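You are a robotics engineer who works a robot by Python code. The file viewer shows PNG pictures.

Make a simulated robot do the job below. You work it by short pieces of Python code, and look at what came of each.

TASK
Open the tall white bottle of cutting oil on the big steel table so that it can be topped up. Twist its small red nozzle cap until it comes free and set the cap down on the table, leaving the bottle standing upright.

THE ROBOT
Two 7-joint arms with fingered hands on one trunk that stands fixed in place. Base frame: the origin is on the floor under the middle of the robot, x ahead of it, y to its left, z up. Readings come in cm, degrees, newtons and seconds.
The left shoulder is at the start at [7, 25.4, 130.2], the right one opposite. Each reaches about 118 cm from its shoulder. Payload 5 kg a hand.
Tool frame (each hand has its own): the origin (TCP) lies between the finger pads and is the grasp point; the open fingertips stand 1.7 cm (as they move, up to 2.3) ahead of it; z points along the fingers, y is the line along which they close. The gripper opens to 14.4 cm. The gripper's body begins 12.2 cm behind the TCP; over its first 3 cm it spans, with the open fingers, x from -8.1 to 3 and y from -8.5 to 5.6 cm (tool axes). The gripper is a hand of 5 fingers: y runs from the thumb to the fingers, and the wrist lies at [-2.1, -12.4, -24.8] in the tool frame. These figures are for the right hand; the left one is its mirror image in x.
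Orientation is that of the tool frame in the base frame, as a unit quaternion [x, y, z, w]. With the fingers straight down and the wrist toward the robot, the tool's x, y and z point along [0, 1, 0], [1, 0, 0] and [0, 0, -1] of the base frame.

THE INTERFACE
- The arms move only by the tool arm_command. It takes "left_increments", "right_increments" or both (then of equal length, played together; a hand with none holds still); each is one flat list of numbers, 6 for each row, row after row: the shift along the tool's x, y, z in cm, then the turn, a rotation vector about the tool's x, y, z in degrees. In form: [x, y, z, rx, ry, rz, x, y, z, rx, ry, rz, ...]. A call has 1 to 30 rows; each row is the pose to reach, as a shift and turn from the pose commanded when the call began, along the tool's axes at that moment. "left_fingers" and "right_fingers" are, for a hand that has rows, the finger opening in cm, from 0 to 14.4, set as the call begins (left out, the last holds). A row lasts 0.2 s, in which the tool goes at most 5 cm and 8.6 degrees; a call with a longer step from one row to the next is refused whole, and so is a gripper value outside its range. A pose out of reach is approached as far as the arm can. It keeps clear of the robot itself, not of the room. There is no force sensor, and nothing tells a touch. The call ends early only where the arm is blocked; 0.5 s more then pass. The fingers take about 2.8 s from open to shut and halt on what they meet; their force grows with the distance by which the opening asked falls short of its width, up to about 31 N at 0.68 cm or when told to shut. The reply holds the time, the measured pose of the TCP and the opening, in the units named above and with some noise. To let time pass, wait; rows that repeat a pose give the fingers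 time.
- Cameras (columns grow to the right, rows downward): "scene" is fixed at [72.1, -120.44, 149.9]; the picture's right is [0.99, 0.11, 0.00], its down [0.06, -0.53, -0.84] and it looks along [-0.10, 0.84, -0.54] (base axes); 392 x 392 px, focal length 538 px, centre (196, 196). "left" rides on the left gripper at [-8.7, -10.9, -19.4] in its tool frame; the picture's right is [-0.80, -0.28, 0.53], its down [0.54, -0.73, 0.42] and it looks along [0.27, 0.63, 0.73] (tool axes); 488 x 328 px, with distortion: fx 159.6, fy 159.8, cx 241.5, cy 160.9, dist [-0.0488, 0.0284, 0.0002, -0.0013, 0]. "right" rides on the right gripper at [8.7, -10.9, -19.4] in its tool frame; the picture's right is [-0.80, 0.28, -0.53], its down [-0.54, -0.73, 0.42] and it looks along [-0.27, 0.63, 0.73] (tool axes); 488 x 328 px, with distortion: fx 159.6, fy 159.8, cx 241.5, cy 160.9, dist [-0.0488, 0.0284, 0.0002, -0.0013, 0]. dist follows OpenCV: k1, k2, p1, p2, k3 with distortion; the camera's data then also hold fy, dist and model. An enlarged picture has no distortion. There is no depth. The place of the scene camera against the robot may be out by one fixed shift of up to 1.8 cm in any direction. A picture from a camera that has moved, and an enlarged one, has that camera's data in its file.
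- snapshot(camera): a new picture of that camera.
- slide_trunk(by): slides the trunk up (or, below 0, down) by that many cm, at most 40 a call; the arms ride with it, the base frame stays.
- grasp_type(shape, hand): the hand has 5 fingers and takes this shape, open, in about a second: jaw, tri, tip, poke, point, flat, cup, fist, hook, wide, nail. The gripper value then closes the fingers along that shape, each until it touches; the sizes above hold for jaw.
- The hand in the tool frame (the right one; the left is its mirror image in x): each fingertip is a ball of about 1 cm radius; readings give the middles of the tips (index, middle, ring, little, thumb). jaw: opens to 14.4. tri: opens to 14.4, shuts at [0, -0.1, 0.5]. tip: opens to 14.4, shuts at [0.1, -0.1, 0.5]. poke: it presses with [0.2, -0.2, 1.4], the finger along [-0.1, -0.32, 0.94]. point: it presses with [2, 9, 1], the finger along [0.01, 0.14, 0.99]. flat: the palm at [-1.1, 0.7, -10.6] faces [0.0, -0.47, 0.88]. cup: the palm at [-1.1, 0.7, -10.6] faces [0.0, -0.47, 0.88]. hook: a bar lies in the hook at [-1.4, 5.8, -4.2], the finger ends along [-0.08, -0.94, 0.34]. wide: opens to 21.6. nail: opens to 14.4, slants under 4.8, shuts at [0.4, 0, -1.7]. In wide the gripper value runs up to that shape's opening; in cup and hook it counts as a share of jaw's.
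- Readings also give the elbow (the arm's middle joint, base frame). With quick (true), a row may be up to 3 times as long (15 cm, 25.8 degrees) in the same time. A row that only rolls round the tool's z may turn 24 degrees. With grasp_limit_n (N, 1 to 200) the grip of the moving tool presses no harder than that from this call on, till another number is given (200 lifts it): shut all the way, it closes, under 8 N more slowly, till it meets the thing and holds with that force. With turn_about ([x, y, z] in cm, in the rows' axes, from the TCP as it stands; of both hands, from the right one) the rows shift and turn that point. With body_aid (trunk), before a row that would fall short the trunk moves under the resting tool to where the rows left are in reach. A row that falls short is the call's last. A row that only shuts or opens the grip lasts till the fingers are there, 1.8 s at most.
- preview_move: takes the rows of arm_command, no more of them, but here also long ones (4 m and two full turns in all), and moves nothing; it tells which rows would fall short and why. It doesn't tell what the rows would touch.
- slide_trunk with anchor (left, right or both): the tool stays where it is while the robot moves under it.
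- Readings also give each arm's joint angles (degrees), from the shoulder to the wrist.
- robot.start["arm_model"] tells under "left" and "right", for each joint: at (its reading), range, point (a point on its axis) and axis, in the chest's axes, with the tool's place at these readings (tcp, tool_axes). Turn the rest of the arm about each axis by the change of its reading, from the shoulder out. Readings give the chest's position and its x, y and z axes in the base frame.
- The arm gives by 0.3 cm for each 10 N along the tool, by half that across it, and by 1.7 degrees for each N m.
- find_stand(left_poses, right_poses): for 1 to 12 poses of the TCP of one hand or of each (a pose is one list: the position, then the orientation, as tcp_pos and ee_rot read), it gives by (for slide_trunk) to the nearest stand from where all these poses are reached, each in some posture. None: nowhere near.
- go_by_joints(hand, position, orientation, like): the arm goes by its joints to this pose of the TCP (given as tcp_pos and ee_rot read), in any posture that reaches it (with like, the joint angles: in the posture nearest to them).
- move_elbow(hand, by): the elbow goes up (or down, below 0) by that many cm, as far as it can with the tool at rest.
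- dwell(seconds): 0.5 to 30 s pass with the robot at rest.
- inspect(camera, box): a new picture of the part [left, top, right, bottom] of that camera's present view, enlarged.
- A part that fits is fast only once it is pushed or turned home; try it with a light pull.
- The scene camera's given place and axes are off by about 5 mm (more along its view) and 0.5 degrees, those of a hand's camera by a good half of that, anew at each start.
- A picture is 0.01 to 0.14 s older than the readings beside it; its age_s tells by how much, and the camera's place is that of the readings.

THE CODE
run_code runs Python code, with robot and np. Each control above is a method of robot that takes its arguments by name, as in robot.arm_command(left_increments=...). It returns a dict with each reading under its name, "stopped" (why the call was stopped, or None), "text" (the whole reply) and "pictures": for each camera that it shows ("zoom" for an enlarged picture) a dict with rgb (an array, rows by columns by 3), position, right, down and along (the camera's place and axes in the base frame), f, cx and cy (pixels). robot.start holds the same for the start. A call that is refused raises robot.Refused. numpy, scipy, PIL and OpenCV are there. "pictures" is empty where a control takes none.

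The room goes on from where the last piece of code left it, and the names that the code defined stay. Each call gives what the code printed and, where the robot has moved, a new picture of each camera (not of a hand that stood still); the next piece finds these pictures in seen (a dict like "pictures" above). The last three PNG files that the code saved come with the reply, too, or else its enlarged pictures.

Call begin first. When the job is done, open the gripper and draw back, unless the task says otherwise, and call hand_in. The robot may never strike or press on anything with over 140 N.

Request:
begin()

```text
The code runs in /workdir/runs/start0.
time_s: 0.0
left_tcp_pos: [64.05, -5.95, 96.75]
left_ee_rot: [0.707, 0.707, 0.0, -0.001]
left_opening: 14.34
left_shape: jaw
left_fingertips: [[-0.86, 8.12, 0.49], [1.61, 8.23, 0.62], [3.88, 8.33, -0.07], [6.1, 8.01, -2.59], [-0.08, -8.26, 0.3]]
left_joint angles: [26.1, -7.8, -34.6, 116.4, -13.4, -111.0, 28.5]
left_elbow: [30.14, 17.23, 90.02]
right_tcp_pos: [47.68, -51.94, 98.36]
right_ee_rot: [0.706, 0.708, -0.001, -0.001]
right_opening: 14.36
right_shape: jaw
right_fingertips: [[0.89, 8.08, 0.45], [-1.61, 8.22, 0.57], [-3.92, 8.3, 0.03], [-6.17, 7.99, -2.65], [0.01, -8.35, 0.29]]
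right_joint angles: [-34.3, 56.8, 41.8, 136.1, 58.8, -76.1, 21.0]
right_elbow: [-4.14, -65.63, 109.28]
trunk travel left (down, up): [-40.0, 54.0]
chest position: [0.44, -0.38, 130.17]
chest axes: [[1.0, 0.0004, -0.0034], [-0.0004, 1.0, 0.0029], [0.0034, -0.0029, 1.0]]
at 0 s; pictures: scene, right, left
```

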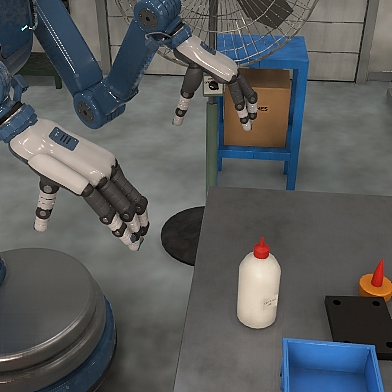

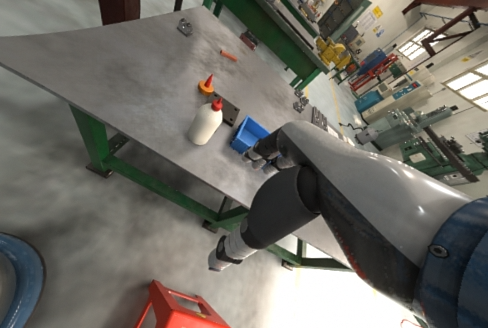

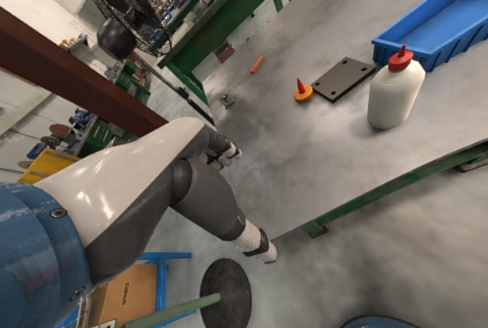

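```python
import numpy as np, cv2
from PIL import Image
print(robot.start.keys())
for k,v in robot.start['pictures'].items():
    print(k,{a:(b if a!='rgb' else b.shape) for a,b in v.items()})
print(robot.start['arm_model'])
z1=robot.inspect(camera='scene',box=[200,220,320,340])
z2=robot.inspect(camera='left',box=[350,35,450,135])
z3=robot.inspect(camera='right',box=[170,80,250,160])
for z in (z1,z2,z3):
    print({a:(b if a!='rgb' else b.shape) for a,b in z['pictures']['zoom'].items()})
print(z3['text'])
```

```text
dict_keys(['stopped', 'text', 'time_s', 'left_tcp_pos', 'left_ee_rot', 'left_opening', 'left_shape', 'left_fingertips', 'left_joint angles', 'left_elbow', 'right_tcp_pos', 'right_ee_rot', 'right_opening', 'right_shape', 'right_fingertips', 'right_joint angles', 'right_elbow', 'trunk travel left (down, up)', 'chest position', 'chest axes', 'pictures', 'arm_model'])
scene {'position': array([  72.1 , -120.44,  149.9 ]), 'right': array([0.9936, 0.1131, 0.    ]), 'down': array([ 0.0608, -0.5343, -0.8431]), 'along': array([-0.0954,  0.8377, -0.5377]), 'f': 538.5, 'cx': 196.0, 'cy': 196.0, 'age_s': 0.09, 'rgb': (392, 392, 3)}
right {'position': array([ 36.84, -43.17, 117.84]), 'right': array([ 0.2854, -0.7965,  0.533 ]), 'down': array([-0.7256, -0.5429, -0.4228]), 'along': array([ 0.6262, -0.2661, -0.7329]), 'f': 159.6, 'cx': 241.5, 'cy': 160.9, 'fy': 159.8, 'dist': array([-0.0488,  0.0284,  0.0002, -0.0013,  0.    ]), 'model': 'radial', 'age_s': 0.11, 'rgb': (328, 488, 3)}
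left {'position': array([ 53.12, -14.58, 115.94]), 'right': array([-0.2845, -0.7959, -0.5344]), 'down': array([-0.7268,  0.5427, -0.4211]), 'along': array([ 0.6251,  0.2687, -0.7328]), 'f': 159.6, 'cx': 241.5, 'cy': 160.9, 'fy': 159.8, 'dist': array([-0.0488,  0.0284,  0.0002, -0.0013,  0.    ]), 'model': 'radial', 'age_s': 0.1, 'rgb': (328, 488, 3)}
{'left': {'at': [26.14, -7.78, -34.63, 116.36, -13.42, -111.0, 28.53], 'range': [[-66.0, 170.0], [-23.0, 147.0], [-147.0, 147.0], [2.0, 144.0], [-164.0, 164.0], [-115.0, 115.0], [-172.0, 172.0]], 'point': [[6.56, 17.55, 0.01], [6.56, 25.75, -0.01], [12.73, 23.81, -12.47], [29.6, 17.32, -40.02], [38.1, 9.9, -31.29], [50.88, -3.09, -8.25], [54.21, -3.11, -12.62]], 'axis': [[0.0, -1.0, 0.0029], [0.8963, 0.0013, 0.4435], [-0.4395, 0.138, 0.8876], [-0.5587, -0.8157, -0.1498], [-0.4351, 0.4421, -0.7844], [-0.3796, -0.88, -0.2854], [-0.6063, 0.0036, 0.7952]], 'slides': [False, False, False, False, False, False, False], 'tcp': [63.45, -5.33, -32.99], 'tool_axes': [[-0.0003, 1.0, -0.0048], [1.0, 0.0004, 0.0057], [0.0057, -0.0048, -1.0]]}, 'right': {'at': [-34.31, 56.8, 41.82, 136.08, 58.81, -76.07, 20.99], 'range': [[-66.0, 170.0], [-23.0, 147.0], [-147.0, 147.0], [2.0, 144.0], [-164.0, 164.0], [-115.0, 115.0], [-172.0, 172.0]], 'point': [[6.56, -16.79, 0.11], [6.56, -24.99, 0.14], [2.25, -36.76, -6.19], [-4.54, -65.5, -20.81], [9.04, -63.62, -16.87], [34.49, -53.32, -6.41], [37.82, -53.34, -10.78]], 'axis': [[0.0, -1.0, 0.0029], [-0.8279, 0.0016, 0.5608], [-0.3071, -0.8381, -0.4509], [-0.2024, -0.4055, 0.8914], [0.8662, 0.3505, 0.3561], [0.286, -0.9322, 0.222], [0.6062, -0.0034, -0.7953]], 'slides': [False, False, False, False, False, False, False], 'tcp': [47.05, -51.31, -31.17], 'tool_axes': [[-0.0011, 1.0, -0.0051], [1.0, 0.0012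, 0.0055], [0.0056, -0.0051, -1.0]]}}
{'position': array([  72.1 , -120.44,  149.9 ]), 'right': array([0.9936, 0.1131, 0.    ]), 'down': array([ 0.0608, -0.5343, -0.8431]), 'along': array([-0.0954,  0.8377, -0.5377]), 'f': 1759.1, 'cx': -13.1, 'cy': -78.4, 'age_s': 0.09, 'rgb': (392, 392, 3)}
{'position': array([ 53.12, -14.58, 115.94]), 'right': array([-0.2845, -0.7959, -0.5344]), 'down': array([-0.7268,  0.5427, -0.4211]), 'along': array([ 0.6251,  0.2687, -0.7328]), 'f': 510.0, 'cx': -267.5, 'cy': 410.5, 'age_s': 0.1, 'rgb': (327, 488, 3)}
{'position': array([ 36.84, -43.17, 117.84]), 'right': array([ 0.2854, -0.7965,  0.533 ]), 'down': array([-0.7256, -0.5429, -0.4228]), 'along': array([ 0.6262, -0.2661, -0.7329]), 'f': 643.4, 'cx': 372.7, 'cy': 331.1, 'age_s': 0.11, 'rgb': (327, 488, 3)}
4.03 times; it has an f, cx and cy of its own
at 0 s; pictures: 002_zoom.png, 003_zoom.png, 004_zoom.png
```

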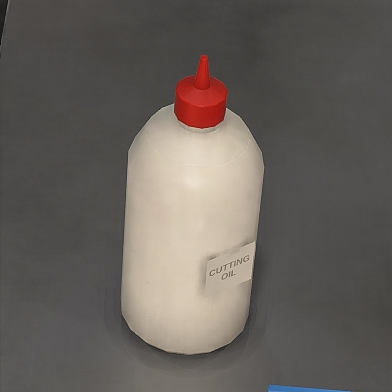

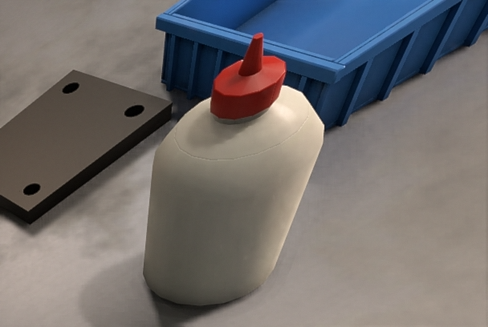

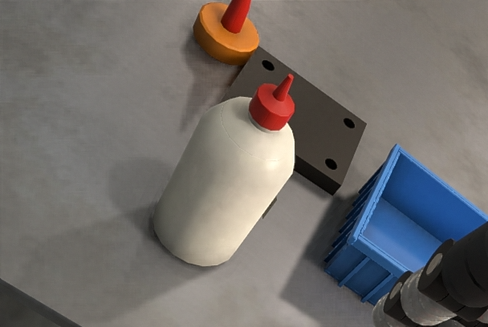

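```python
from scipy.spatial.transform import Rotation as R
np.set_printoptions(precision=2,suppress=True,linewidth=150)
def ray(c,uv):
    u,v=uv
    if 'dist' in c and c.get('dist') is not None:
        K=np.array([[c['f'],0,c['cx']],[0,c.get('fy',c['f']),c['cy']],[0,0,1]])
        x,y=cv2.undistortPoints(np.array([[[u,v]]],float),K,np.array(c['dist']))[0,0]
    else:
        x=(u-c['cx'])/c['f'];y=(v-c['cy'])/c['f']
    d=np.array(c['along'])+x*np.array(c['right'])+y*np.array(c['down'])
    return np.array(c['position'],float),d/np.linalg.norm(d)
def tri(*obs):
    A=np.zeros((3,3));b=np.zeros(3);rs=[]
    for c,uv in obs:
        p,d=ray(c,uv);M=np.eye(3)-np.outer(d,d);A+=M;b+=M@p;rs.append((p,M))
    X=np.linalg.solve(A,b)
    return X,[round(float(np.linalg.norm(M@(X-p))),2) for p,M in rs]
def onz(c,uv,z):
    p,d=ray(c,uv);return p+d*(z-p[2])/d[2]
def proj(c,X):
    X=np.atleast_2d(X)-np.array(c['position'])
    q=np.stack([X@c['right'],X@c['down'],X@c['along']],1)
    if 'dist' in c and c.get('dist') is not None:
        K=np.array([[c['f'],0,c['cx']],[0,c.get('fy',c['f']),c['cy']],[0,0,1]])
        return cv2.projectPoints(q,np.zeros(3),np.zeros(3),K,np.array(c['dist']))[0][:,0]
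    return np.stack([c['cx']+c['f']*q[:,0]/q[:,2],c['cy']+c['f']*q[:,1]/q[:,2]],1)
S,L,Rr=[z['pictures']['zoom'] for z in (z1,z2,z3)]
print('tip',tri((S,(204,56)),(L,(259,34)),(Rr,(291,75))))
print('tip LR',tri((L,(259,34)),(Rr,(291,75))))
print('captop',tri((S,(202,87)),(L,(250,70)),(Rr,(278,96))))
print('captop LR',tri((L,(250,70)),(Rr,(278,96))))
print('plate holes',tri((L,(134,110)),(Rr,(331,164))),tri((L,(70,88)),(Rr,(349,123))),tri((L,(31,189)),(Rr,(268,65))))
print('plate low corner',tri((L,(171,120)),(Rr,(334,194))))
print('bin corner',tri((L,(157,18)),(Rr,(398,145))))
for i,(n,c) in enumerate((('S',S),('L',L),('R',Rr))):
    im=Image.fromarray(c['rgb']);im.resize((im.width*2,im.height*2),Image.BICUBIC).save(f'a{i}.png')
```

```text
tip (array([ 75.66, -40.32,  90.13]), [0.46, 0.66, 0.62])
tip LR (array([ 77.01, -40.86,  89.03]), [0.08, 0.08])
captop (array([ 75.7 , -40.35,  88.  ]), [0.46, 0.67, 0.59])
captop LR (array([ 77.04, -40.86,  86.86]), [0.09, 0.09])
plate holes (array([ 94.64, -48.55,  70.34]), [0.2, 0.2]) (array([102.85, -47.95,  70.23]), [0.16, 0.16]) (array([ 92.31, -36.68,  74.94]), [1.99, 1.99])
plate low corner (array([ 92.68, -50.67,  68.51]), [0.01, 0.01])
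bin corner (array([ 98.42, -53.38,  75.06]), [0.06, 0.06])
at 0 s; pictures: a0.png, a1.png, a2.png
```

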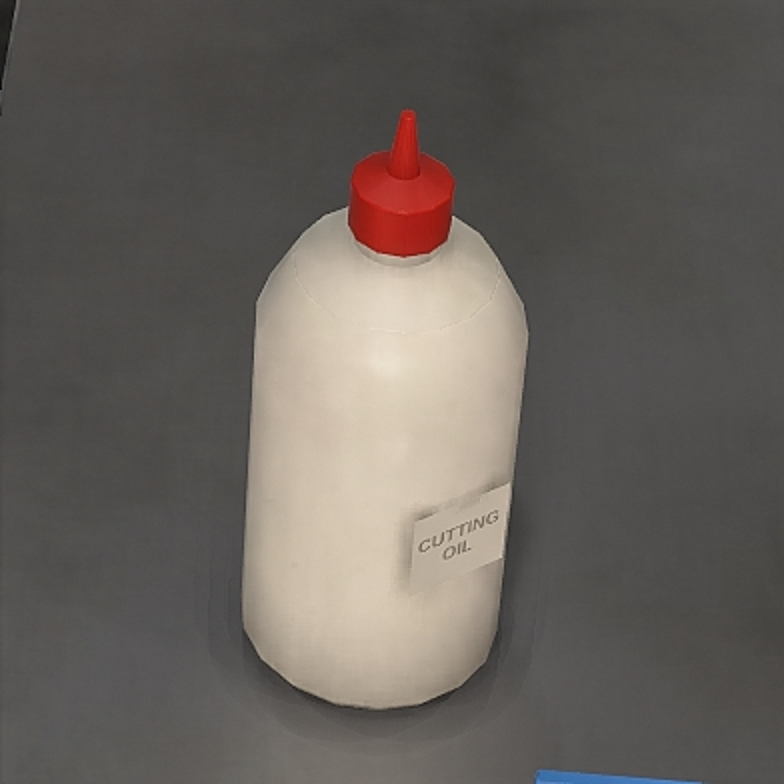

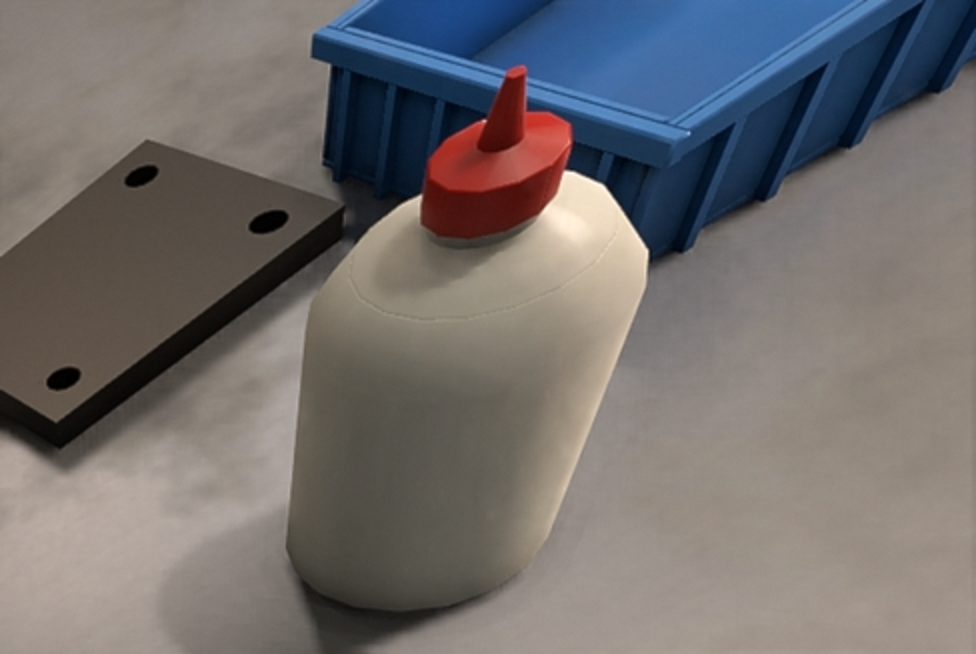

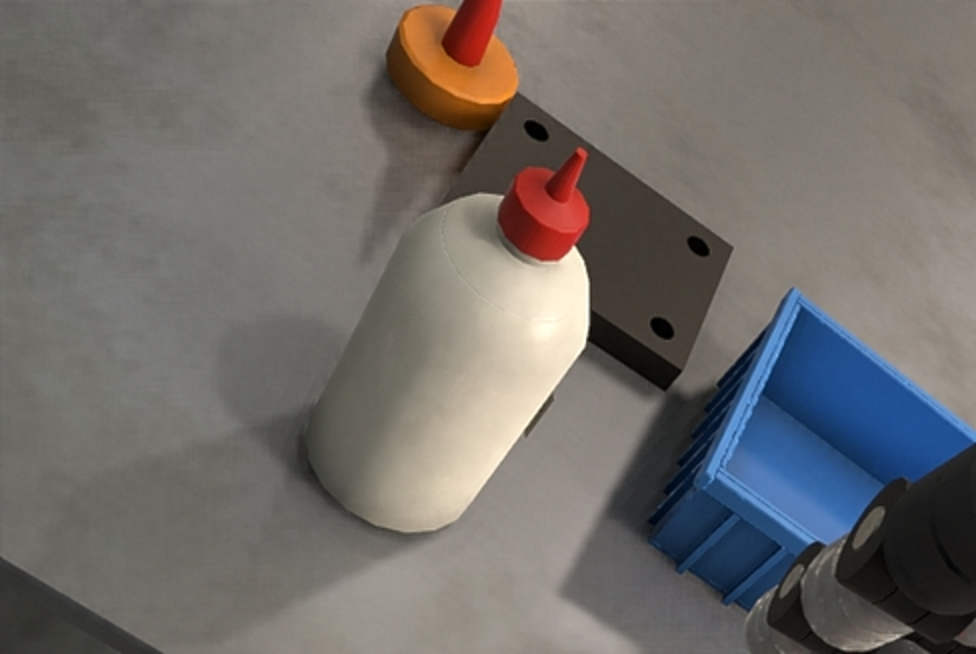

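```python
from PIL import ImageDraw
def overlay(c,circles,name,s=2,off=np.zeros(3),pts=[]):
    im=Image.fromarray(c['rgb']);im=im.resize((im.width*s,im.height*s),Image.BICUBIC);d=ImageDraw.Draw(im)
    t=np.linspace(0,2*np.pi,60)
    for (x,y,z,r) in circles:
        P=np.stack([x+r*np.cos(t),y+r*np.sin(t),z+0*t],1)+off
        uv=(proj(c,P))*s
        d.line([tuple(p) for p in uv],fill=(0,255,0),width=1)
    for P in pts:
        u,v=proj(c,np.array(P)+off)[0]*s
        d.ellipse([u-3,v-3,u+3,v+3],outline=(0,255,255))
    im.save(name)
B=np.array([77.02,-40.86])
circ=[(*B,68.7,4.0),(*B,81.5,4.05),(*B,84.7,1.5),(*B,86.4,1.5),(*B,89.05,0.2)]
p,d=ray(S,(204,56));X=np.array([*B,89.03]);offS=(p+d*((X-p)@d))-X;print(offS)
overlay(S,circ,'a0.png',off=offS);overlay(L,circ,'a1.png');overlay(Rr,circ,'a2.png')
st=robot.start['pictures']
print('table edge pts')
for uv in [(209,187),(174,391),(391,195)]: print(onz(st['scene'],uv,68.6+offS[2])-offS)
for uv in [(0,65),(100,124),(210,184)]: print(onz(st['right'],uv,68.6))
for uv in [(275,240),(400,177),(487,139)]: print(onz(st['left'],uv,68.6))
print('bin',[onz(st['scene'],uv,75+offS[2])-offS for uv in [(283,339),(375,345)]], onz(L,(345,67),75))
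print('orange',tri((st['left'],(300,79)),(st['right'],(211,75))))
```

```text
[-1.76  0.89  1.11]
table edge pts
[62.76  8.74 68.6 ]
[ 63.02 -60.49  68.6 ]
[113.39  10.23  68.6 ]
[61.54  3.41 68.6 ]
[ 60.68 -17.52  68.6 ]
[ 62.27 -53.42  68.6 ]
[62.09  2.04 68.6 ]
[ 62.48 -31.99  68.6 ]
[ 62.63 -46.46  68.6 ]
bin [array([ 81.73, -52.15,  75.  ]), array([ 97.95, -51.71,  75.  ])] [ 82.13 -54.08  75.  ]
orange (array([100.76, -31.09,  77.94]), [0.14, 0.14])
at 0 s; pictures: a0.png, a1.png, a2.png
```

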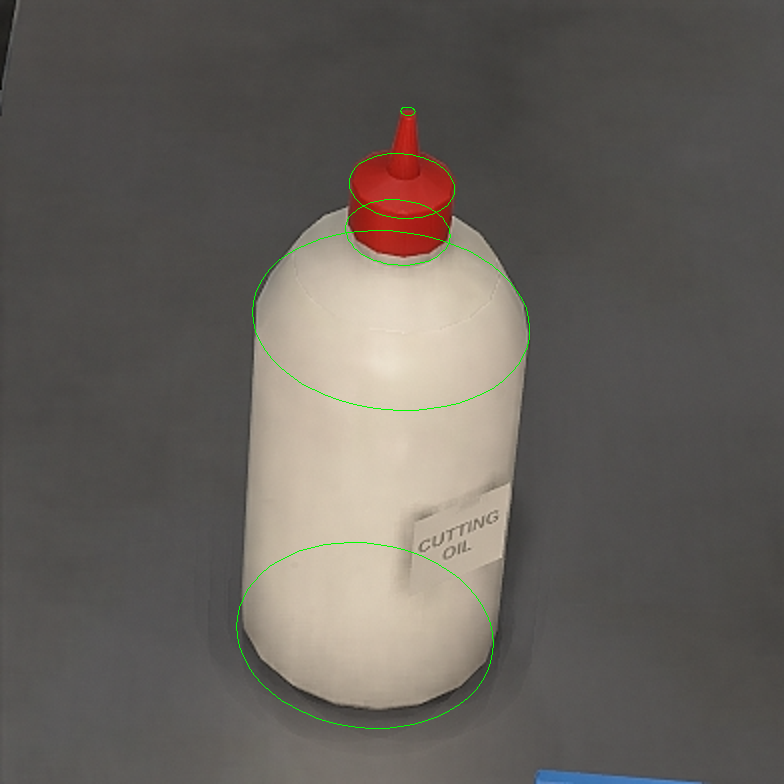

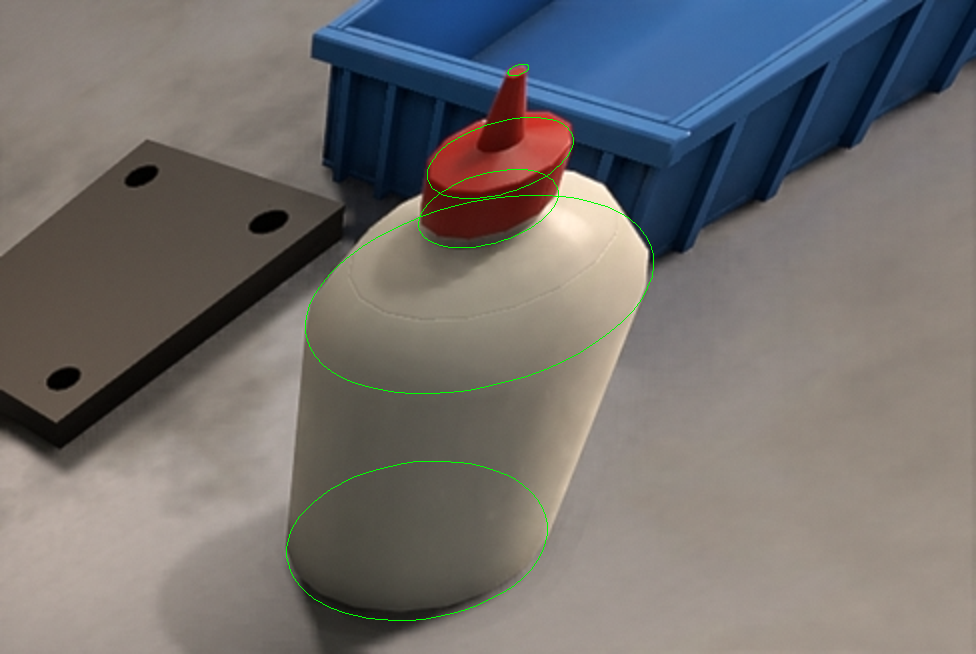

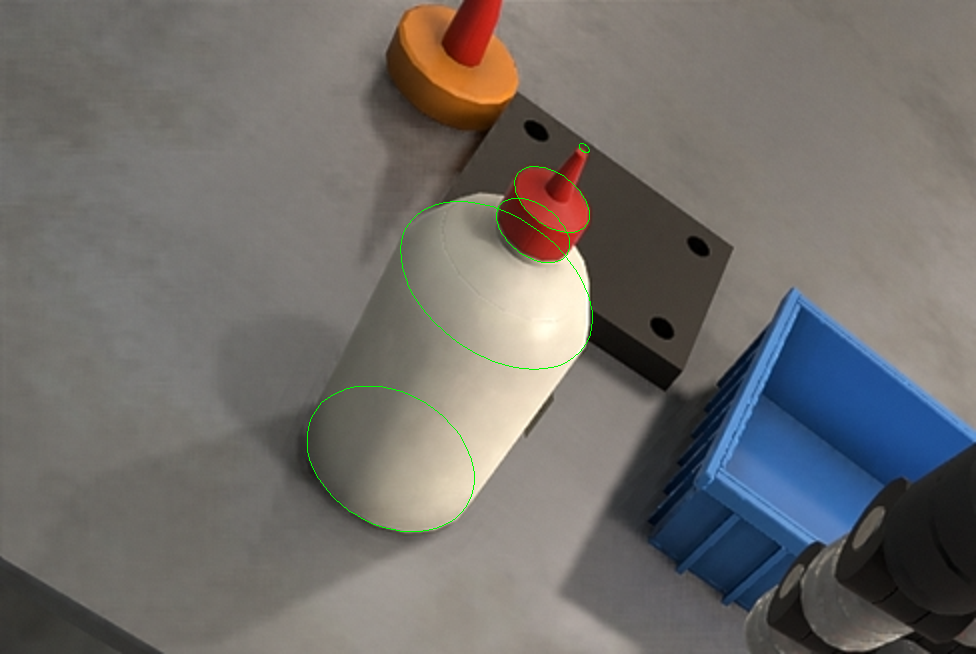

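```python
def Rdown(yaw):
    return R.from_euler('z',yaw,degrees=True)*R.from_matrix(np.array([[0,1,0],[1,0,0],[0,0,-1.]]).T)
def Rside(head,tilt):
    h=np.radians(head);t=np.radians(tilt)
    z=np.array([np.cos(h)*np.cos(t),np.sin(h)*np.cos(t),-np.sin(t)]);y=np.array([-np.sin(h),np.cos(h),0]);x=np.cross(y,z)
    return R.from_matrix(np.stack([x,y,z],1))
def pose(p,r): return [float(a) for a in p]+[float(a) for a in r.as_quat()]
for head in (-50,-70,-90):
  for tilt in (0,12):
    r=robot.find_stand(left_poses=[pose([*B,78.5],Rside(head,tilt))],right_poses=[pose([*B,86.3],Rdown(y)) for y in (-50,0,50)])
    print(head,tilt,r['text'])
for y in (-120,-90,-70,70,90,120,150):
    r=robot.find_stand(right_poses=[pose([*B,86.3],Rdown(y))]);print(y,r['text'])
```

```text
-50 0 by: None
-50 12 by: None
-70 0 by: -40.0
-70 12 by: -30.0
-90 0 by: -40.0
-90 12 by: -40.0
-120 by: -10.0
-90 by: 0.0
-70 by: 0.0
70 by: -10.0
90 by: -10.0
120 by: -10.0
150 by: -10.0
at 0 s; pictures: scene
```

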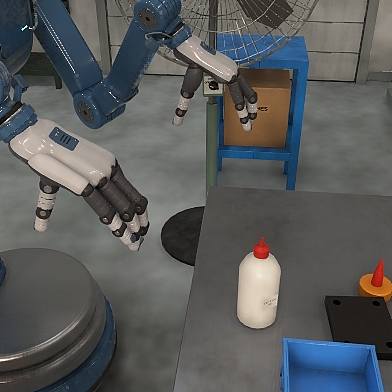

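```python
from scipy.optimize import least_squares
AM=robot.start['arm_model']
def fk(side,q,chest=np.array([0.44,-0.38,130.17]),CA=np.eye(3)):
    m=AM[side];Rm=np.eye(3);t=np.zeros(3);pts=[]
    for i in range(7):
        p=np.array(m['point'][i]);a=np.array(m['axis'][i]);a=a/np.linalg.norm(a)
        pts.append(Rm@p+t)
        Ri=R.from_rotvec(a*np.radians(q[i]-m['at'][i])).as_matrix()
        t=Rm@(p-Ri@p)+t;Rm=Rm@Ri
    P=Rm@np.array(m['tcp'])+t;A=Rm@np.array(m['tool_axes']).T
    return chest+CA@P,R.from_matrix(CA@A),chest+np.array(pts)@CA.T
def ik(side,P,Rt,q0,cz,w=0.01):
    rg=np.array(AM[side]['range']);ch=np.array([0.44,-0.38,cz])
    def f(q):
        p,r,_=fk(side,q,ch)
        return np.concatenate([p-P,np.degrees((r*Rt.inv()).as_rotvec())*0.5,w*(q-q0)])
    s=least_squares(f,np.clip(q0,rg[:,0]+3,rg[:,1]-3),bounds=(rg[:,0]+2,rg[:,1]-2))
    return s.x,np.linalg.norm(s.fun[:6]),fk(side,s.x,ch)[2]
qL=np.array(AM['left']['at']);qR=np.array(AM['right']['at'])
for cz in (100,95,91):
  for head in (-65,-75,-85,-95):
    for tilt in (5,15):
        q,e,pts=ik('left',np.array([*B,78.5]),Rside(head,tilt),np.array([60,0,-40,40,0,0,0.]),cz)
        print(cz,head,tilt,q.round(),round(e,2),'elb',pts[3].round(),'wr',pts[5].round(),pts[6].round())
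for cz in (100,91):
  q=qR.copy()
  for y in (-90,-60,-30,0,30,60,90):
    q,e,pts=ik('right',np.array([*B,86.3]),Rdown(y),qR,cz)
    print(cz,y,q.round(),round(e,2),'elb',pts[3].round(),'wr',pts[5].round())
```

```text
100 -65 5 [ 26. -21. -42.  83. -32. -36. 118.] 0.08 elb [28.  6. 63.] wr [ 55. -23.  79.] [ 60. -26.  78.]
100 -65 15 [ 30. -21. -44.  85. -24. -48. 109.] 0.06 elb [30.  6. 64.] wr [ 55. -24.  83.] [ 60. -26.  82.]
100 -75 5 [ 26. -21. -36.  83.  -6. -30.  92.] 0.07 elb [28.  7. 63.] wr [ 59. -20.  79.] [ 63. -23.  78.]
100 -75 15 [ 29. -21. -38.  85.  -6. -43.  89.] 0.05 elb [30.  6. 64.] wr [ 59. -20.  83.] [ 63. -24.  82.]
100 -85 5 [ 28. -21. -31.  81.  21. -31.  66.] 0.04 elb [30.  7. 63.] wr [ 63. -17.  79.] [ 66. -21.  78.]
100 -85 15 [ 31. -21. -32.  83.  14. -42.  69.] 0.04 elb [32.  7. 65.] wr [ 63. -17.  83.] [ 66. -21.  82.]
100 -95 5 [ 32. -20. -28.  76.  44. -36.  47.] 0.02 elb [33.  8. 65.] wr [ 67. -15.  79.] [ 70. -20.  78.]
100 -95 15 [ 34. -21. -28.  78.  32. -45.  51.] 0.02 elb [34.  7. 66.] wr [ 67. -15.  83.] [ 70. -20.  82.]
95 -65 5 [ 29. -21. -43.  86. -28. -41. 117.] 0.07 elb [30.  6. 59.] wr [ 55. -23.  79.] [ 60. -26.  78.]
95 -65 15 [ 34. -21. -44.  87. -22. -53. 109.] 0.05 elb [33.  6. 61.] wr [ 55. -24.  83.] [ 60. -26.  82.]
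95 -75 5 [ 29. -21. -37.  86.  -6. -36.  95.] 0.06 elb [30.  7. 59.] wr [ 59. -20.  79.] [ 63. -23.  78.]
95 -75 15 [ 33. -21. -38.  87.  -5. -48.  91.] 0.05 elb [33.  6. 61.] wr [ 59. -20.  83.] [ 63. -24.  82.]
95 -85 5 [ 31. -21. -32.  84.  18. -36.  72.] 0.04 elb [32.  7. 60.] wr [ 63. -17.  79.] [ 66. -21.  78.]
95 -85 15 [ 34. -21. -33.  85.  13. -47.  73.] 0.04 elb [34.  7. 61.] wr [ 63. -17.  83.] [ 66. -21.  82.]
95 -95 5 [ 34. -21. -27.  79.  39. -40.  53.] 0.02 elb [34.  7. 61.] wr [ 67. -15.  79.] [ 70. -20.  78.]
95 -95 15 [ 37. -21. -28.  80.  30. -49.  57.] 0.03 elb [36.  7. 63.] wr [ 67. -15.  83.] [ 70. -20.  82.]
91 -65 5 [ 33. -21. -44.  88. -26. -46. 117.] 0.07 elb [33.  6. 57.] wr [ 55. -23.  79.] [ 60. -26.  78.]
91 -65 15 [ 38. -21. -45.  88. -19. -58. 109.] 0.05 elb [35.  6. 59.] wr [ 55. -24.  83.] [ 60. -26.  82.]
91 -75 5 [ 32. -21. -38.  88.  -6. -40.  97.] 0.06 elb [32.  6. 56.] wr [ 59. -20.  79.] [ 63. -23.  78.]
91 -75 15 [ 37. -21. -39.  88.  -4. -52.  93.] 0.05 elb [35.  6. 58.] wr [ 59. -20.  83.] [ 63. -24.  82.]
91 -85 5 [ 34. -21. -32.  85.  16. -39.  76.] 0.04 elb [33.  7. 57.] wr [ 63. -17.  79.] [ 66. -21.  78.]
91 -85 15 [ 38. -21. -33.  86.  13. -50.  76.] 0.04 elb [36.  7. 59.] wr [ 63. -17.  83.] [ 66. -21.  82.]
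91 -95 5 [ 37. -21. -28.  81.  37. -42.  58.] 0.03 elb [35.  7. 58.] wr [ 67. -15.  79.] [ 70. -20.  78.]
91 -95 15 [ 40. -21. -29.  82.  30. -51.  61.] 0.03 elb [37.  7. 60.] wr [ 67. -15.  83.] [ 70. -20.  82.]
100 -90 [ -59.  140.   57.   90.   86. -103.  129.] 0.04 elb [ 40. -53. 118.] wr [ 75. -28. 111.]
100 -60 [-57. 131.  58. 100.  74. -91. 106.] 0.03 elb [ 36. -59. 117.] wr [ 69. -31. 111.]
100 -30 [-55. 123.  58. 105.  71. -74.  79.] 0.02 elb [ 31. -63. 115.] wr [ 65. -37. 111.]
100 0 [-54. 117.  57. 104.  81. -57.  44.] 0.02 elb [ 28. -66. 113.] wr [ 65. -43. 111.]
100 30 [-59. 116.  62.  96. 104. -53.  -2.] 0.04 elb [ 28. -66. 111.] wr [ 67. -49. 111.]
100 60 [-64. 120.  65.  84. 128. -62. -46.] 0.06 elb [ 31. -64. 110.] wr [ 73. -53. 111.]
100 90 [-64. 129.  59.  69. 145. -79. -81.] 0.08 elb [ 36. -60. 113.] wr [ 79. -53. 111.]
91 -90 [ -53.  141.   57.   86.   89. -107.  124.] 0.04 elb [ 39. -52. 113.] wr [ 75. -28. 111.]
91 -60 [-51. 133.  59.  96.  79. -95. 101.] 0.03 elb [ 34. -57. 112.] wr [ 69. -31. 111.]
91 -30 [-49. 125.  59. 101.  78. -79.  74.] 0.02 elb [ 30. -62. 109.] wr [ 65. -37. 111.]
91 0 [-48. 119.  60. 100.  88. -64.  39.] 0.02 elb [ 27. -65. 107.] wr [ 65. -43. 111.]
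91 30 [-54. 118.  66.  92. 108. -61.  -3.] 0.04 elb [ 28. -65. 104.] wr [ 67. -49. 111.]
91 60 [-64. 121.  76.  79. 126. -72. -42.] 0.05 elb [ 32. -64. 102.] wr [ 73. -53. 111.]
91 90 [-64. 130.  70.  65. 141. -89. -75.] 0.08 elb [ 37. -59. 104.] wr [ 79. -53. 111.]
at 0 s; pictures: none, as the robot has not moved
```

```python
last=dict(robot.start)
cmd={}
def meas(side,r=None):
    r=r or last
    return np.array(r[side+'_tcp_pos'],float),R.from_quat(r[side+'_ee_rot'])
def sync(*sides):
    for s in sides: cmd[s]=meas(s)
sync('left','right')
def show(r,sides=('left','right')):
    print('t',r.get('time_s'),'stopped',r.get('stopped'))
    for s in sides:
        p,q=meas(s,r)
        print(s,p,'err',p-cmd[s][0],np.degrees((q*cmd[s][1].inv()).as_rotvec()),'open',r[s+'_opening'],'q',np.array(r[s+'_joint angles']).round(),'elb',np.array(r[s+'_elbow']).round())
def rows_to(side,P,Rt,n=None,step=3.0,ang=6.0):
    P0,R0=cmd[side]
    d=R0.inv().apply(np.array(P,float)-P0);rv=np.degrees((R0.inv()*Rt).as_rotvec())
    if n is None: n=max(1,int(np.ceil(max(np.linalg.norm(d)/step,np.linalg.norm(rv)/ang))))
    return [float(a) for i in range(1,n+1) for a in np.concatenate([d,rv])*i/n]
def move(side,P=None,Rt=None,n=None,step=3.0,ang=6.0,fingers=None,hold=0,quiet=False,**kw):
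    global last
    if P is None:P=cmd[side][0]
    if Rt is None:Rt=cmd[side][1]
    rows=rows_to(side,P,Rt,n,step,ang);rows+=rows[-6:]*hold
    a={side+'_increments':rows}
    if fingers is not None:a[side+'_fingers']=fingers
    r=robot.arm_command(**a,**kw);last=r
    cmd[side]=(np.array(P,float),Rt)
    if not quiet or r['stopped']: show(r,(side,))
    if r['stopped']: print(r['text'])
    return r
def prev(side,P,Rt,**k):
    r=robot.preview_move(**{side+'_increments':rows_to(side,P,Rt,**k)});print(r['text'])
RL=Rside(-75,5)
prev('right',[58,-55,128],Rdown(0))
prev('left',[70,-20,118],RL)
print(np.degrees((cmd['left'][1].inv()*RL).as_rotvec()))
```

```text
every row is in reach
right fingertips at the last pose, as now bent (base frame): [[65.9, -54.0, 127.7], [66.0, -56.5, 127.6], [66.1, -58.8, 128.2], [65.8, -61.0, 130.8], [49.5, -54.8, 127.9]]
every row is in reach
left fingertips at the last pose, as now bent (base frame): [[77.9, -18.3, 119.0], [78.0, -18.1, 116.5], [77.9, -17.3, 114.2], [76.8, -14.7, 112.3], [62.0, -22.3, 118.1]]
[-11.18 -84.57 -12.09]
at 0 s; pictures: scene
```

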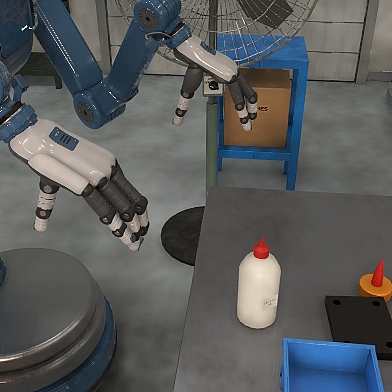

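```python
move('right',[56,-56,130],Rdown(0))
r=move('left',[70,-20,120],RL)
print(r['text'])
```

```text
t 3.5 stopped None
right [ 55.94 -55.75 130.22] err [-0.06  0.25  0.22] [0.08 0.08 0.16] open 14.36 q [-15.  90.  50. 115.  89. -88.  24.] elb [ 10. -72. 132.]
t 7.6 stopped None
left [ 70.07 -19.75 120.22] err [0.07 0.25 0.22] [-0.11  0.2  -0.09] open 14.35 q [ 33.   9. -42. 120.   6. -53. 111.] elb [35. 30. 93.]
time_s: 7.6
left_tcp_pos: [70.07, -19.75, 120.22]
left_ee_rot: [0.448, 0.585, -0.413, 0.535]
left_opening: 14.35
left_shape: jaw
left_fingertips: [[-0.86, 8.12, 0.49], [1.61, 8.23, 0.62], [3.88, 8.33, -0.07], [6.1, 8.01, -2.59], [-0.08, -8.26, 0.3]]
left_joint angles: [33.2, 9.0, -42.3, 120.2, 6.2, -53.1, 110.8]
left_elbow: [34.58, 30.35, 92.79]
right_tcp_pos: [55.95, -55.74, 130.23]
right_ee_rot: [0.706, 0.708, 0.0, -0.001]
right_opening: 14.36
right_shape: jaw
right_fingertips: [[0.89, 8.08, 0.45], [-1.61, 8.22, 0.57], [-3.92, 8.3, 0.03], [-6.13, 8.06, -2.64], [0.01, -8.35, 0.29]]
right_joint angles: [-15.2, 89.4, 50.5, 115.0, 88.9, -88.5, 24.4]
right_elbow: [9.85, -72.01, 132.04]
left joints allow a turn about the tool's z of: [330.0, -80.0]
trunk travel left (down, up): [-40.0, 54.0]
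chest position: [0.47, -0.28, 130.2]
chest axes: [[1.0, 0.0, -0.0041], [0.0, 1.0, 0.0028], [0.0041, -0.0028, 1.0]]
at 8 s; pictures: scene, right, left
```

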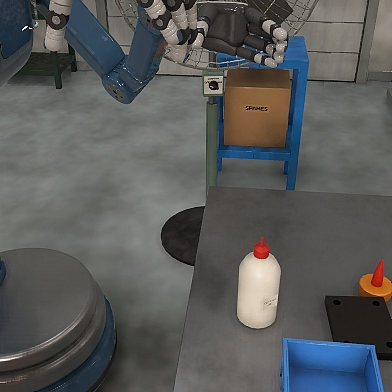

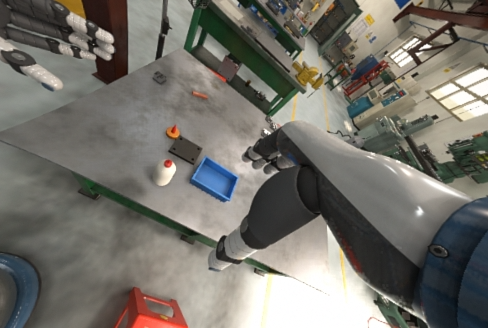

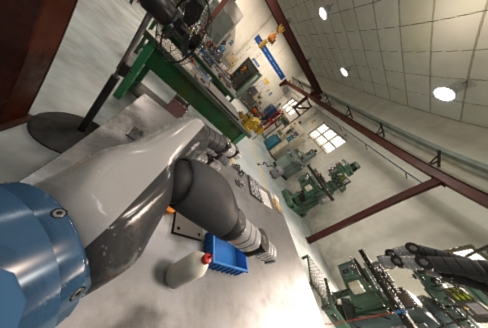

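```python
print('fan',onz(seen['scene'],(195,236),3))
r=robot.slide_trunk(by=-30);last=r;sync('left','right');print(r['text'])
r=robot.grasp_type(shape='tri',hand='right');last=r;print(r['right_fingertips'],r['right_opening'])
for f in (6,3,0):
    r=move('right',fingers=f,n=1,quiet=True);r=robot.dwell(seconds=0.7);print(f,r['right_fingertips'],r['right_opening'])
```

```text
fan [49.41 74.78  3.  ]
time_s: 11.9
left_tcp_pos: [69.82, -19.75, 90.15]
left_ee_rot: [0.448, 0.586, -0.412, 0.534]
left_opening: 14.35
left_shape: jaw
left_fingertips: [[-0.86, 8.12, 0.49], [1.61, 8.23, 0.62], [3.88, 8.33, -0.07], [6.1, 8.01, -2.59], [-0.08, -8.26, 0.3]]
left_joint angles: [33.0, 8.8, -42.2, 120.0, 6.2, -52.9, 110.6]
left_elbow: [34.54, 30.2, 62.84]
right_tcp_pos: [55.92, -55.72, 100.23]
right_ee_rot: [0.706, 0.708, 0.0, -0.001]
right_opening: 14.36
right_shape: jaw
right_fingertips: [[0.89, 8.08, 0.45], [-1.61, 8.22, 0.57], [-3.92, 8.3, 0.03], [-6.13, 8.06, -2.64], [0.01, -8.35, 0.29]]
right_joint angles: [-13.6, 89.4, 48.8, 115.0, 88.8, -88.4, 24.4]
right_elbow: [9.71, -72.42, 101.59]
trunk travel left (down, up): [-10.0, 84.0]
chest position: [0.41, -0.31, 100.34]
chest axes: [[1.0, 0.0, -0.004], [0.0, 1.0, 0.0028], [0.004, -0.0028, 1.0]]
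[[1.23, 8.15, 0.49], [-1.32, 8.21, 0.55], [-3.61, -0.95, -7.51], [-5.2, -1.32, -8.05], [0.01, -8.35, 0.29]] 14.22
6 [[1.23, 3.98, 0.57], [-1.31, 4.06, 0.59], [-3.57, -0.98, -7.8], [-5.09, -1.1, -8.79], [-0.05, -4.08, 0.39]] 6.02
3 [[1.19, 2.5, 0.63], [-1.2, 2.57, 0.61], [-3.57, -0.98, -7.8], [-5.29, -1.21, -8.63], [0.02, -2.54, 0.39]] 2.81
0 [[1.29, 0.66, 0.65], [-1.23, 0.15, 0.37], [-3.51, -0.92, -9.1], [-5.21, -0.83, -9.86], [0.2, -0.26, 0.2]] 0.0
at 21 s; pictures: scene, right, left
```

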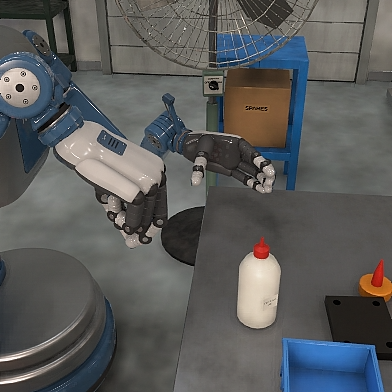

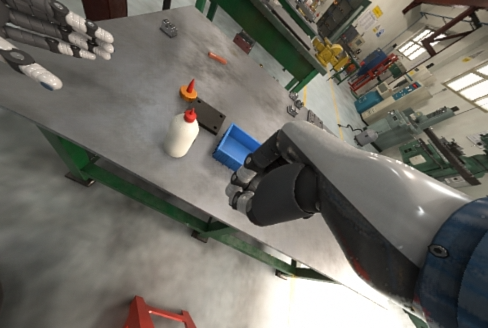

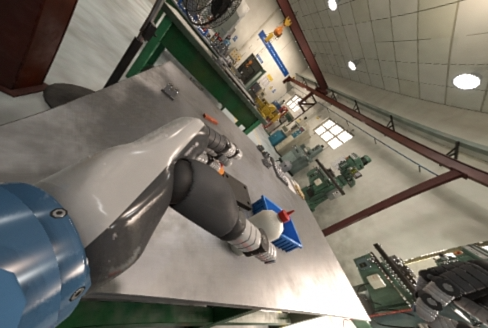

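```python
r=move('right',fingers=7,n=1,quiet=True)
def zoom(cam,X,half,name=None):
    c=robot.snapshot(camera=cam)['pictures'][cam]
    u,v=proj(c,X)[0];h,w=c['rgb'].shape[:2]
    hw=half*w/h
    u=np.clip(u,hw,w-hw);v=np.clip(v,half,h-half)
    return robot.inspect(camera=cam,box=[int(u-hw),int(v-half),int(u+hw),int(v+half)])['pictures']['zoom']
zl=zoom('left',[*B,84],30);zr=zoom('right',[*B,82],32)
circ=[(*B,69,3.9),(*B,81.5,4.0),(*B,85.0,1.5),(*B,86.5,1.5),(*B,89.05,0.2)]
overlay(zl,circ,'a0.png');overlay(zr,circ,'a1.png')
```

```text
at 22 s; pictures: scene, right, a0.png, a1.png
```

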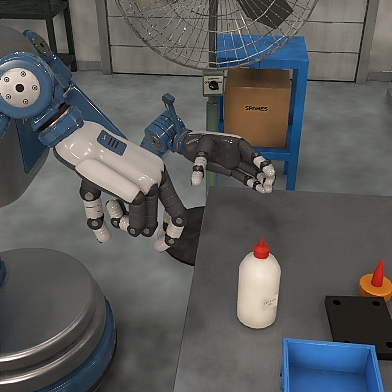

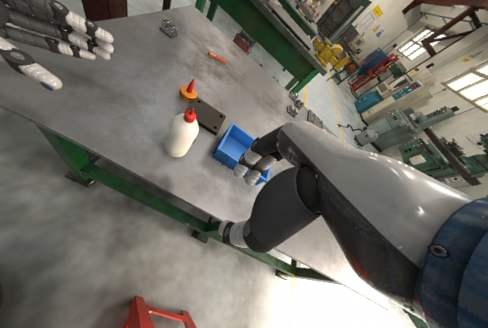

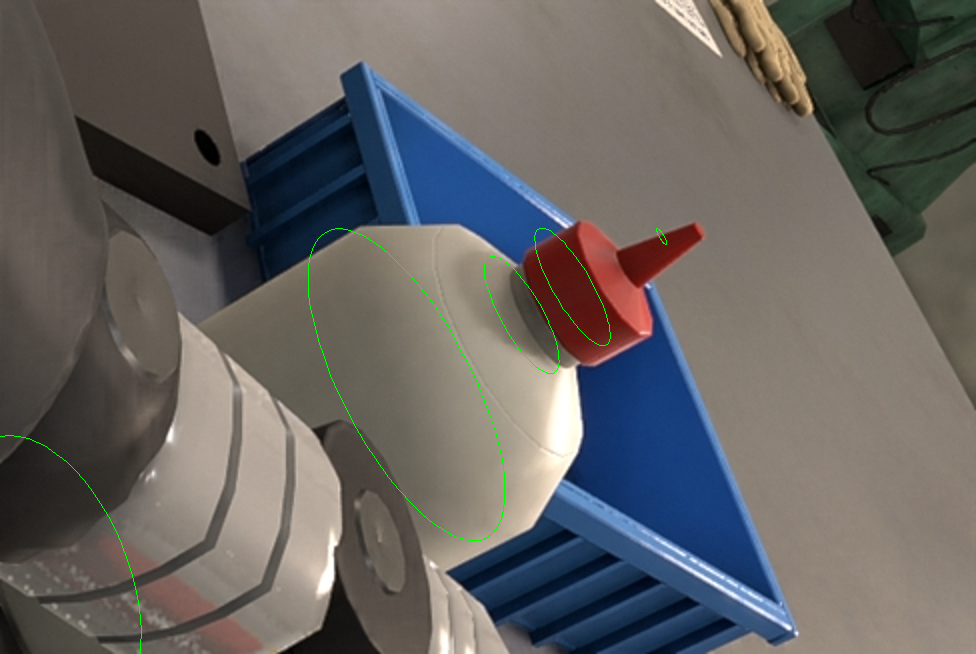

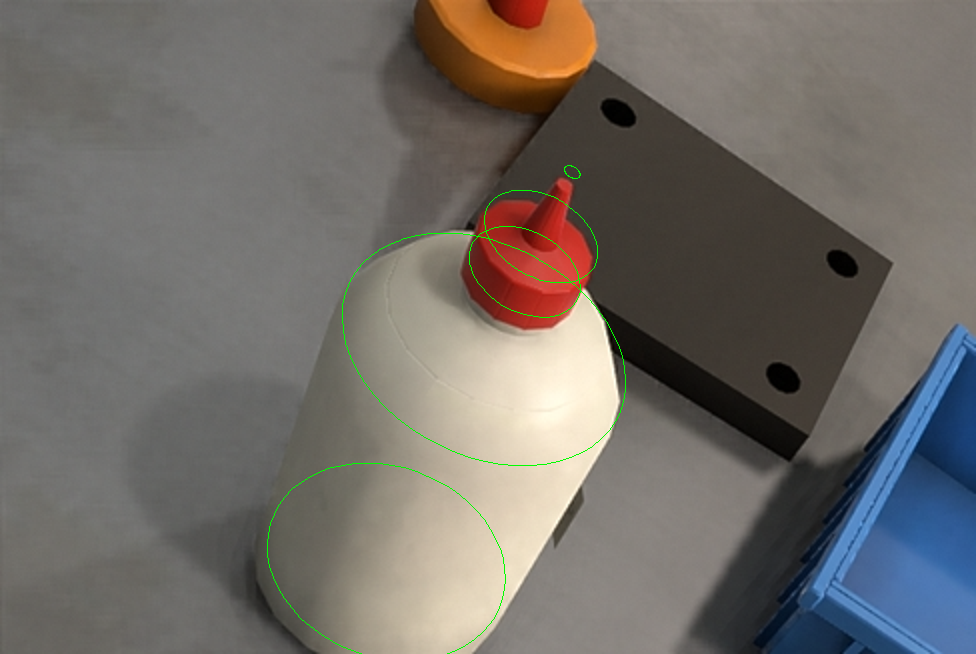

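```python
tipobs=[(L,(258,34.5)),(Rr,(290.5,75.5)),(zl,(699/2,230/2)),(zr,(565/2,182/2))]
print(tri(*tipobs));print(tri(*tipobs[2:]));print(tri(tipobs[0],tipobs[2]));print(tri(tipobs[1],tipobs[3]))
hole=[(L,(134,110.5)),(Rr,(331,164)),(zl,(207/2,147/2)),(zr,(783/2,378/2))]
print(tri(*hole));print(tri(*hole[2:]))
low=[(L,(172,119)),(Rr,(333.5,195)),(zl,(213/2,234/2)),(zr,(791/2,461/2))]
print(tri(*low));print(tri(*low[2:]))
for c in (zl,zr): print({a:(b if a!='rgb' else b.shape) for a,b in c.items()})
```

```text
(array([ 76.58, -40.79,  89.46]), [0.34, 0.23, 0.5, 0.33])
(array([ 76.43, -40.89,  89.69]), [0.37, 0.37])
(array([ 75.97, -39.65,  90.3 ]), [0.01, 0.01])
(array([ 76.28, -40.91,  89.37]), [0.05, 0.05])
(array([ 93.67, -48.34,  71.27]), [0.49, 0.29, 0.57, 0.46])
(array([ 93.35, -48.39,  71.6 ]), [0.45, 0.45])
(array([ 91.78, -50.5 ,  69.42]), [0.42, 0.23, 0.59, 0.45])
(array([ 91.54, -50.55,  69.74]), [0.47, 0.47])
{'position': array([ 54.48,  -4.62, 100.5 ]), 'right': array([-0.12, -0.66,  0.75]), 'down': array([-0.61, -0.55, -0.58]), 'along': array([ 0.79, -0.52, -0.33]), 'f': 847.7, 'cx': 67.1, 'cy': -149.4, 'age_s': 0.09, 'rgb': (327, 488, 3)}
{'position': array([ 45.01, -47.18, 119.63]), 'right': array([ 0.29, -0.8 ,  0.53]), 'down': array([-0.73, -0.54, -0.42]), 'along': array([ 0.62, -0.27, -0.73]), 'f': 800.9, 'cx': 524.3, 'cy': 356.8, 'age_s': 0.099, 'rgb': (327, 488, 3)}
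at 22 s; pictures: none, as the robot has not moved
```

```python
B=np.array([76.4,-40.7])
zd=RL.apply([0,0,1.]);G=np.array([*B,78.8])
r=move('left',G-12*zd,RL,step=2)
zl2=zoom('left',[*B,84],42)
circ=[(*B,69.5,3.9),(*B,82.0,4.0),(*B,85.55,1.5),(*B,87.05,1.5),(*B,89.6,0.2)]
overlay(zl2,circ,'a0.png')
```

```text
t 24.2 stopped None
left [ 73.55 -29.11  79.77] err [ 0.24  0.04 -0.08] [-0.02 -0.49  0.1 ] open 14.35 q [ 30.   2. -48. 103.  -7. -39. 115.] elb [33. 24. 61.]
at 24 s; pictures: scene, left, a0.png
```

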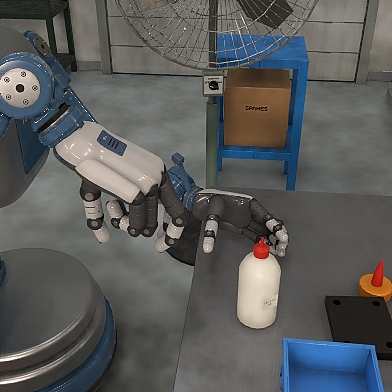

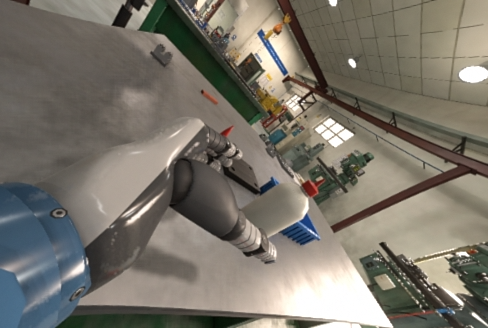

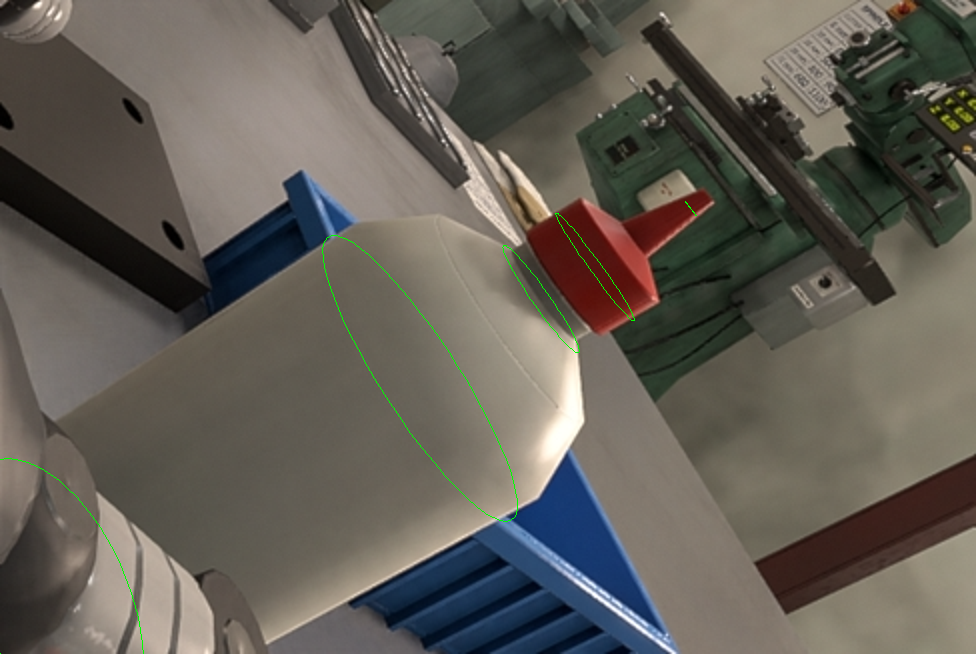

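```python
views=[]
for i,y in enumerate((40,0,-45)):
    r=move('right',[*B,96.5],Rdown(y))
    robot.dwell(seconds=0.5)
    z=zoom('right',[*B,86],32);views.append(z);overlay(z,circ,f'a{i}.png')
```

```text
t 26.4 stopped None
right [ 76.46 -40.71  96.43] err [ 0.06 -0.01 -0.07] [-0.21  0.35 -0.05] open 6.95 q [-45. 120.  54.  89. 122. -59. -19.] elb [ 27. -64. 117.]
t 28.7 stopped None
right [ 76.46 -40.82  96.54] err [ 0.06 -0.12  0.04] [ 0.16 -0.32  0.  ] open 6.95 q [-33. 125.  40. 101.  96. -55.  39.] elb [ 25. -62. 123.]
t 31.2 stopped None
right [ 76.55 -40.77  96.69] err [ 0.15 -0.07  0.19] [-0.04 -0.51 -0.44] open 6.95 q [-34. 137.  38. 101.  88. -75.  90.] elb [ 29. -56. 128.]
at 32 s; pictures: scene, right, a0.png, a1.png, a2.png
```

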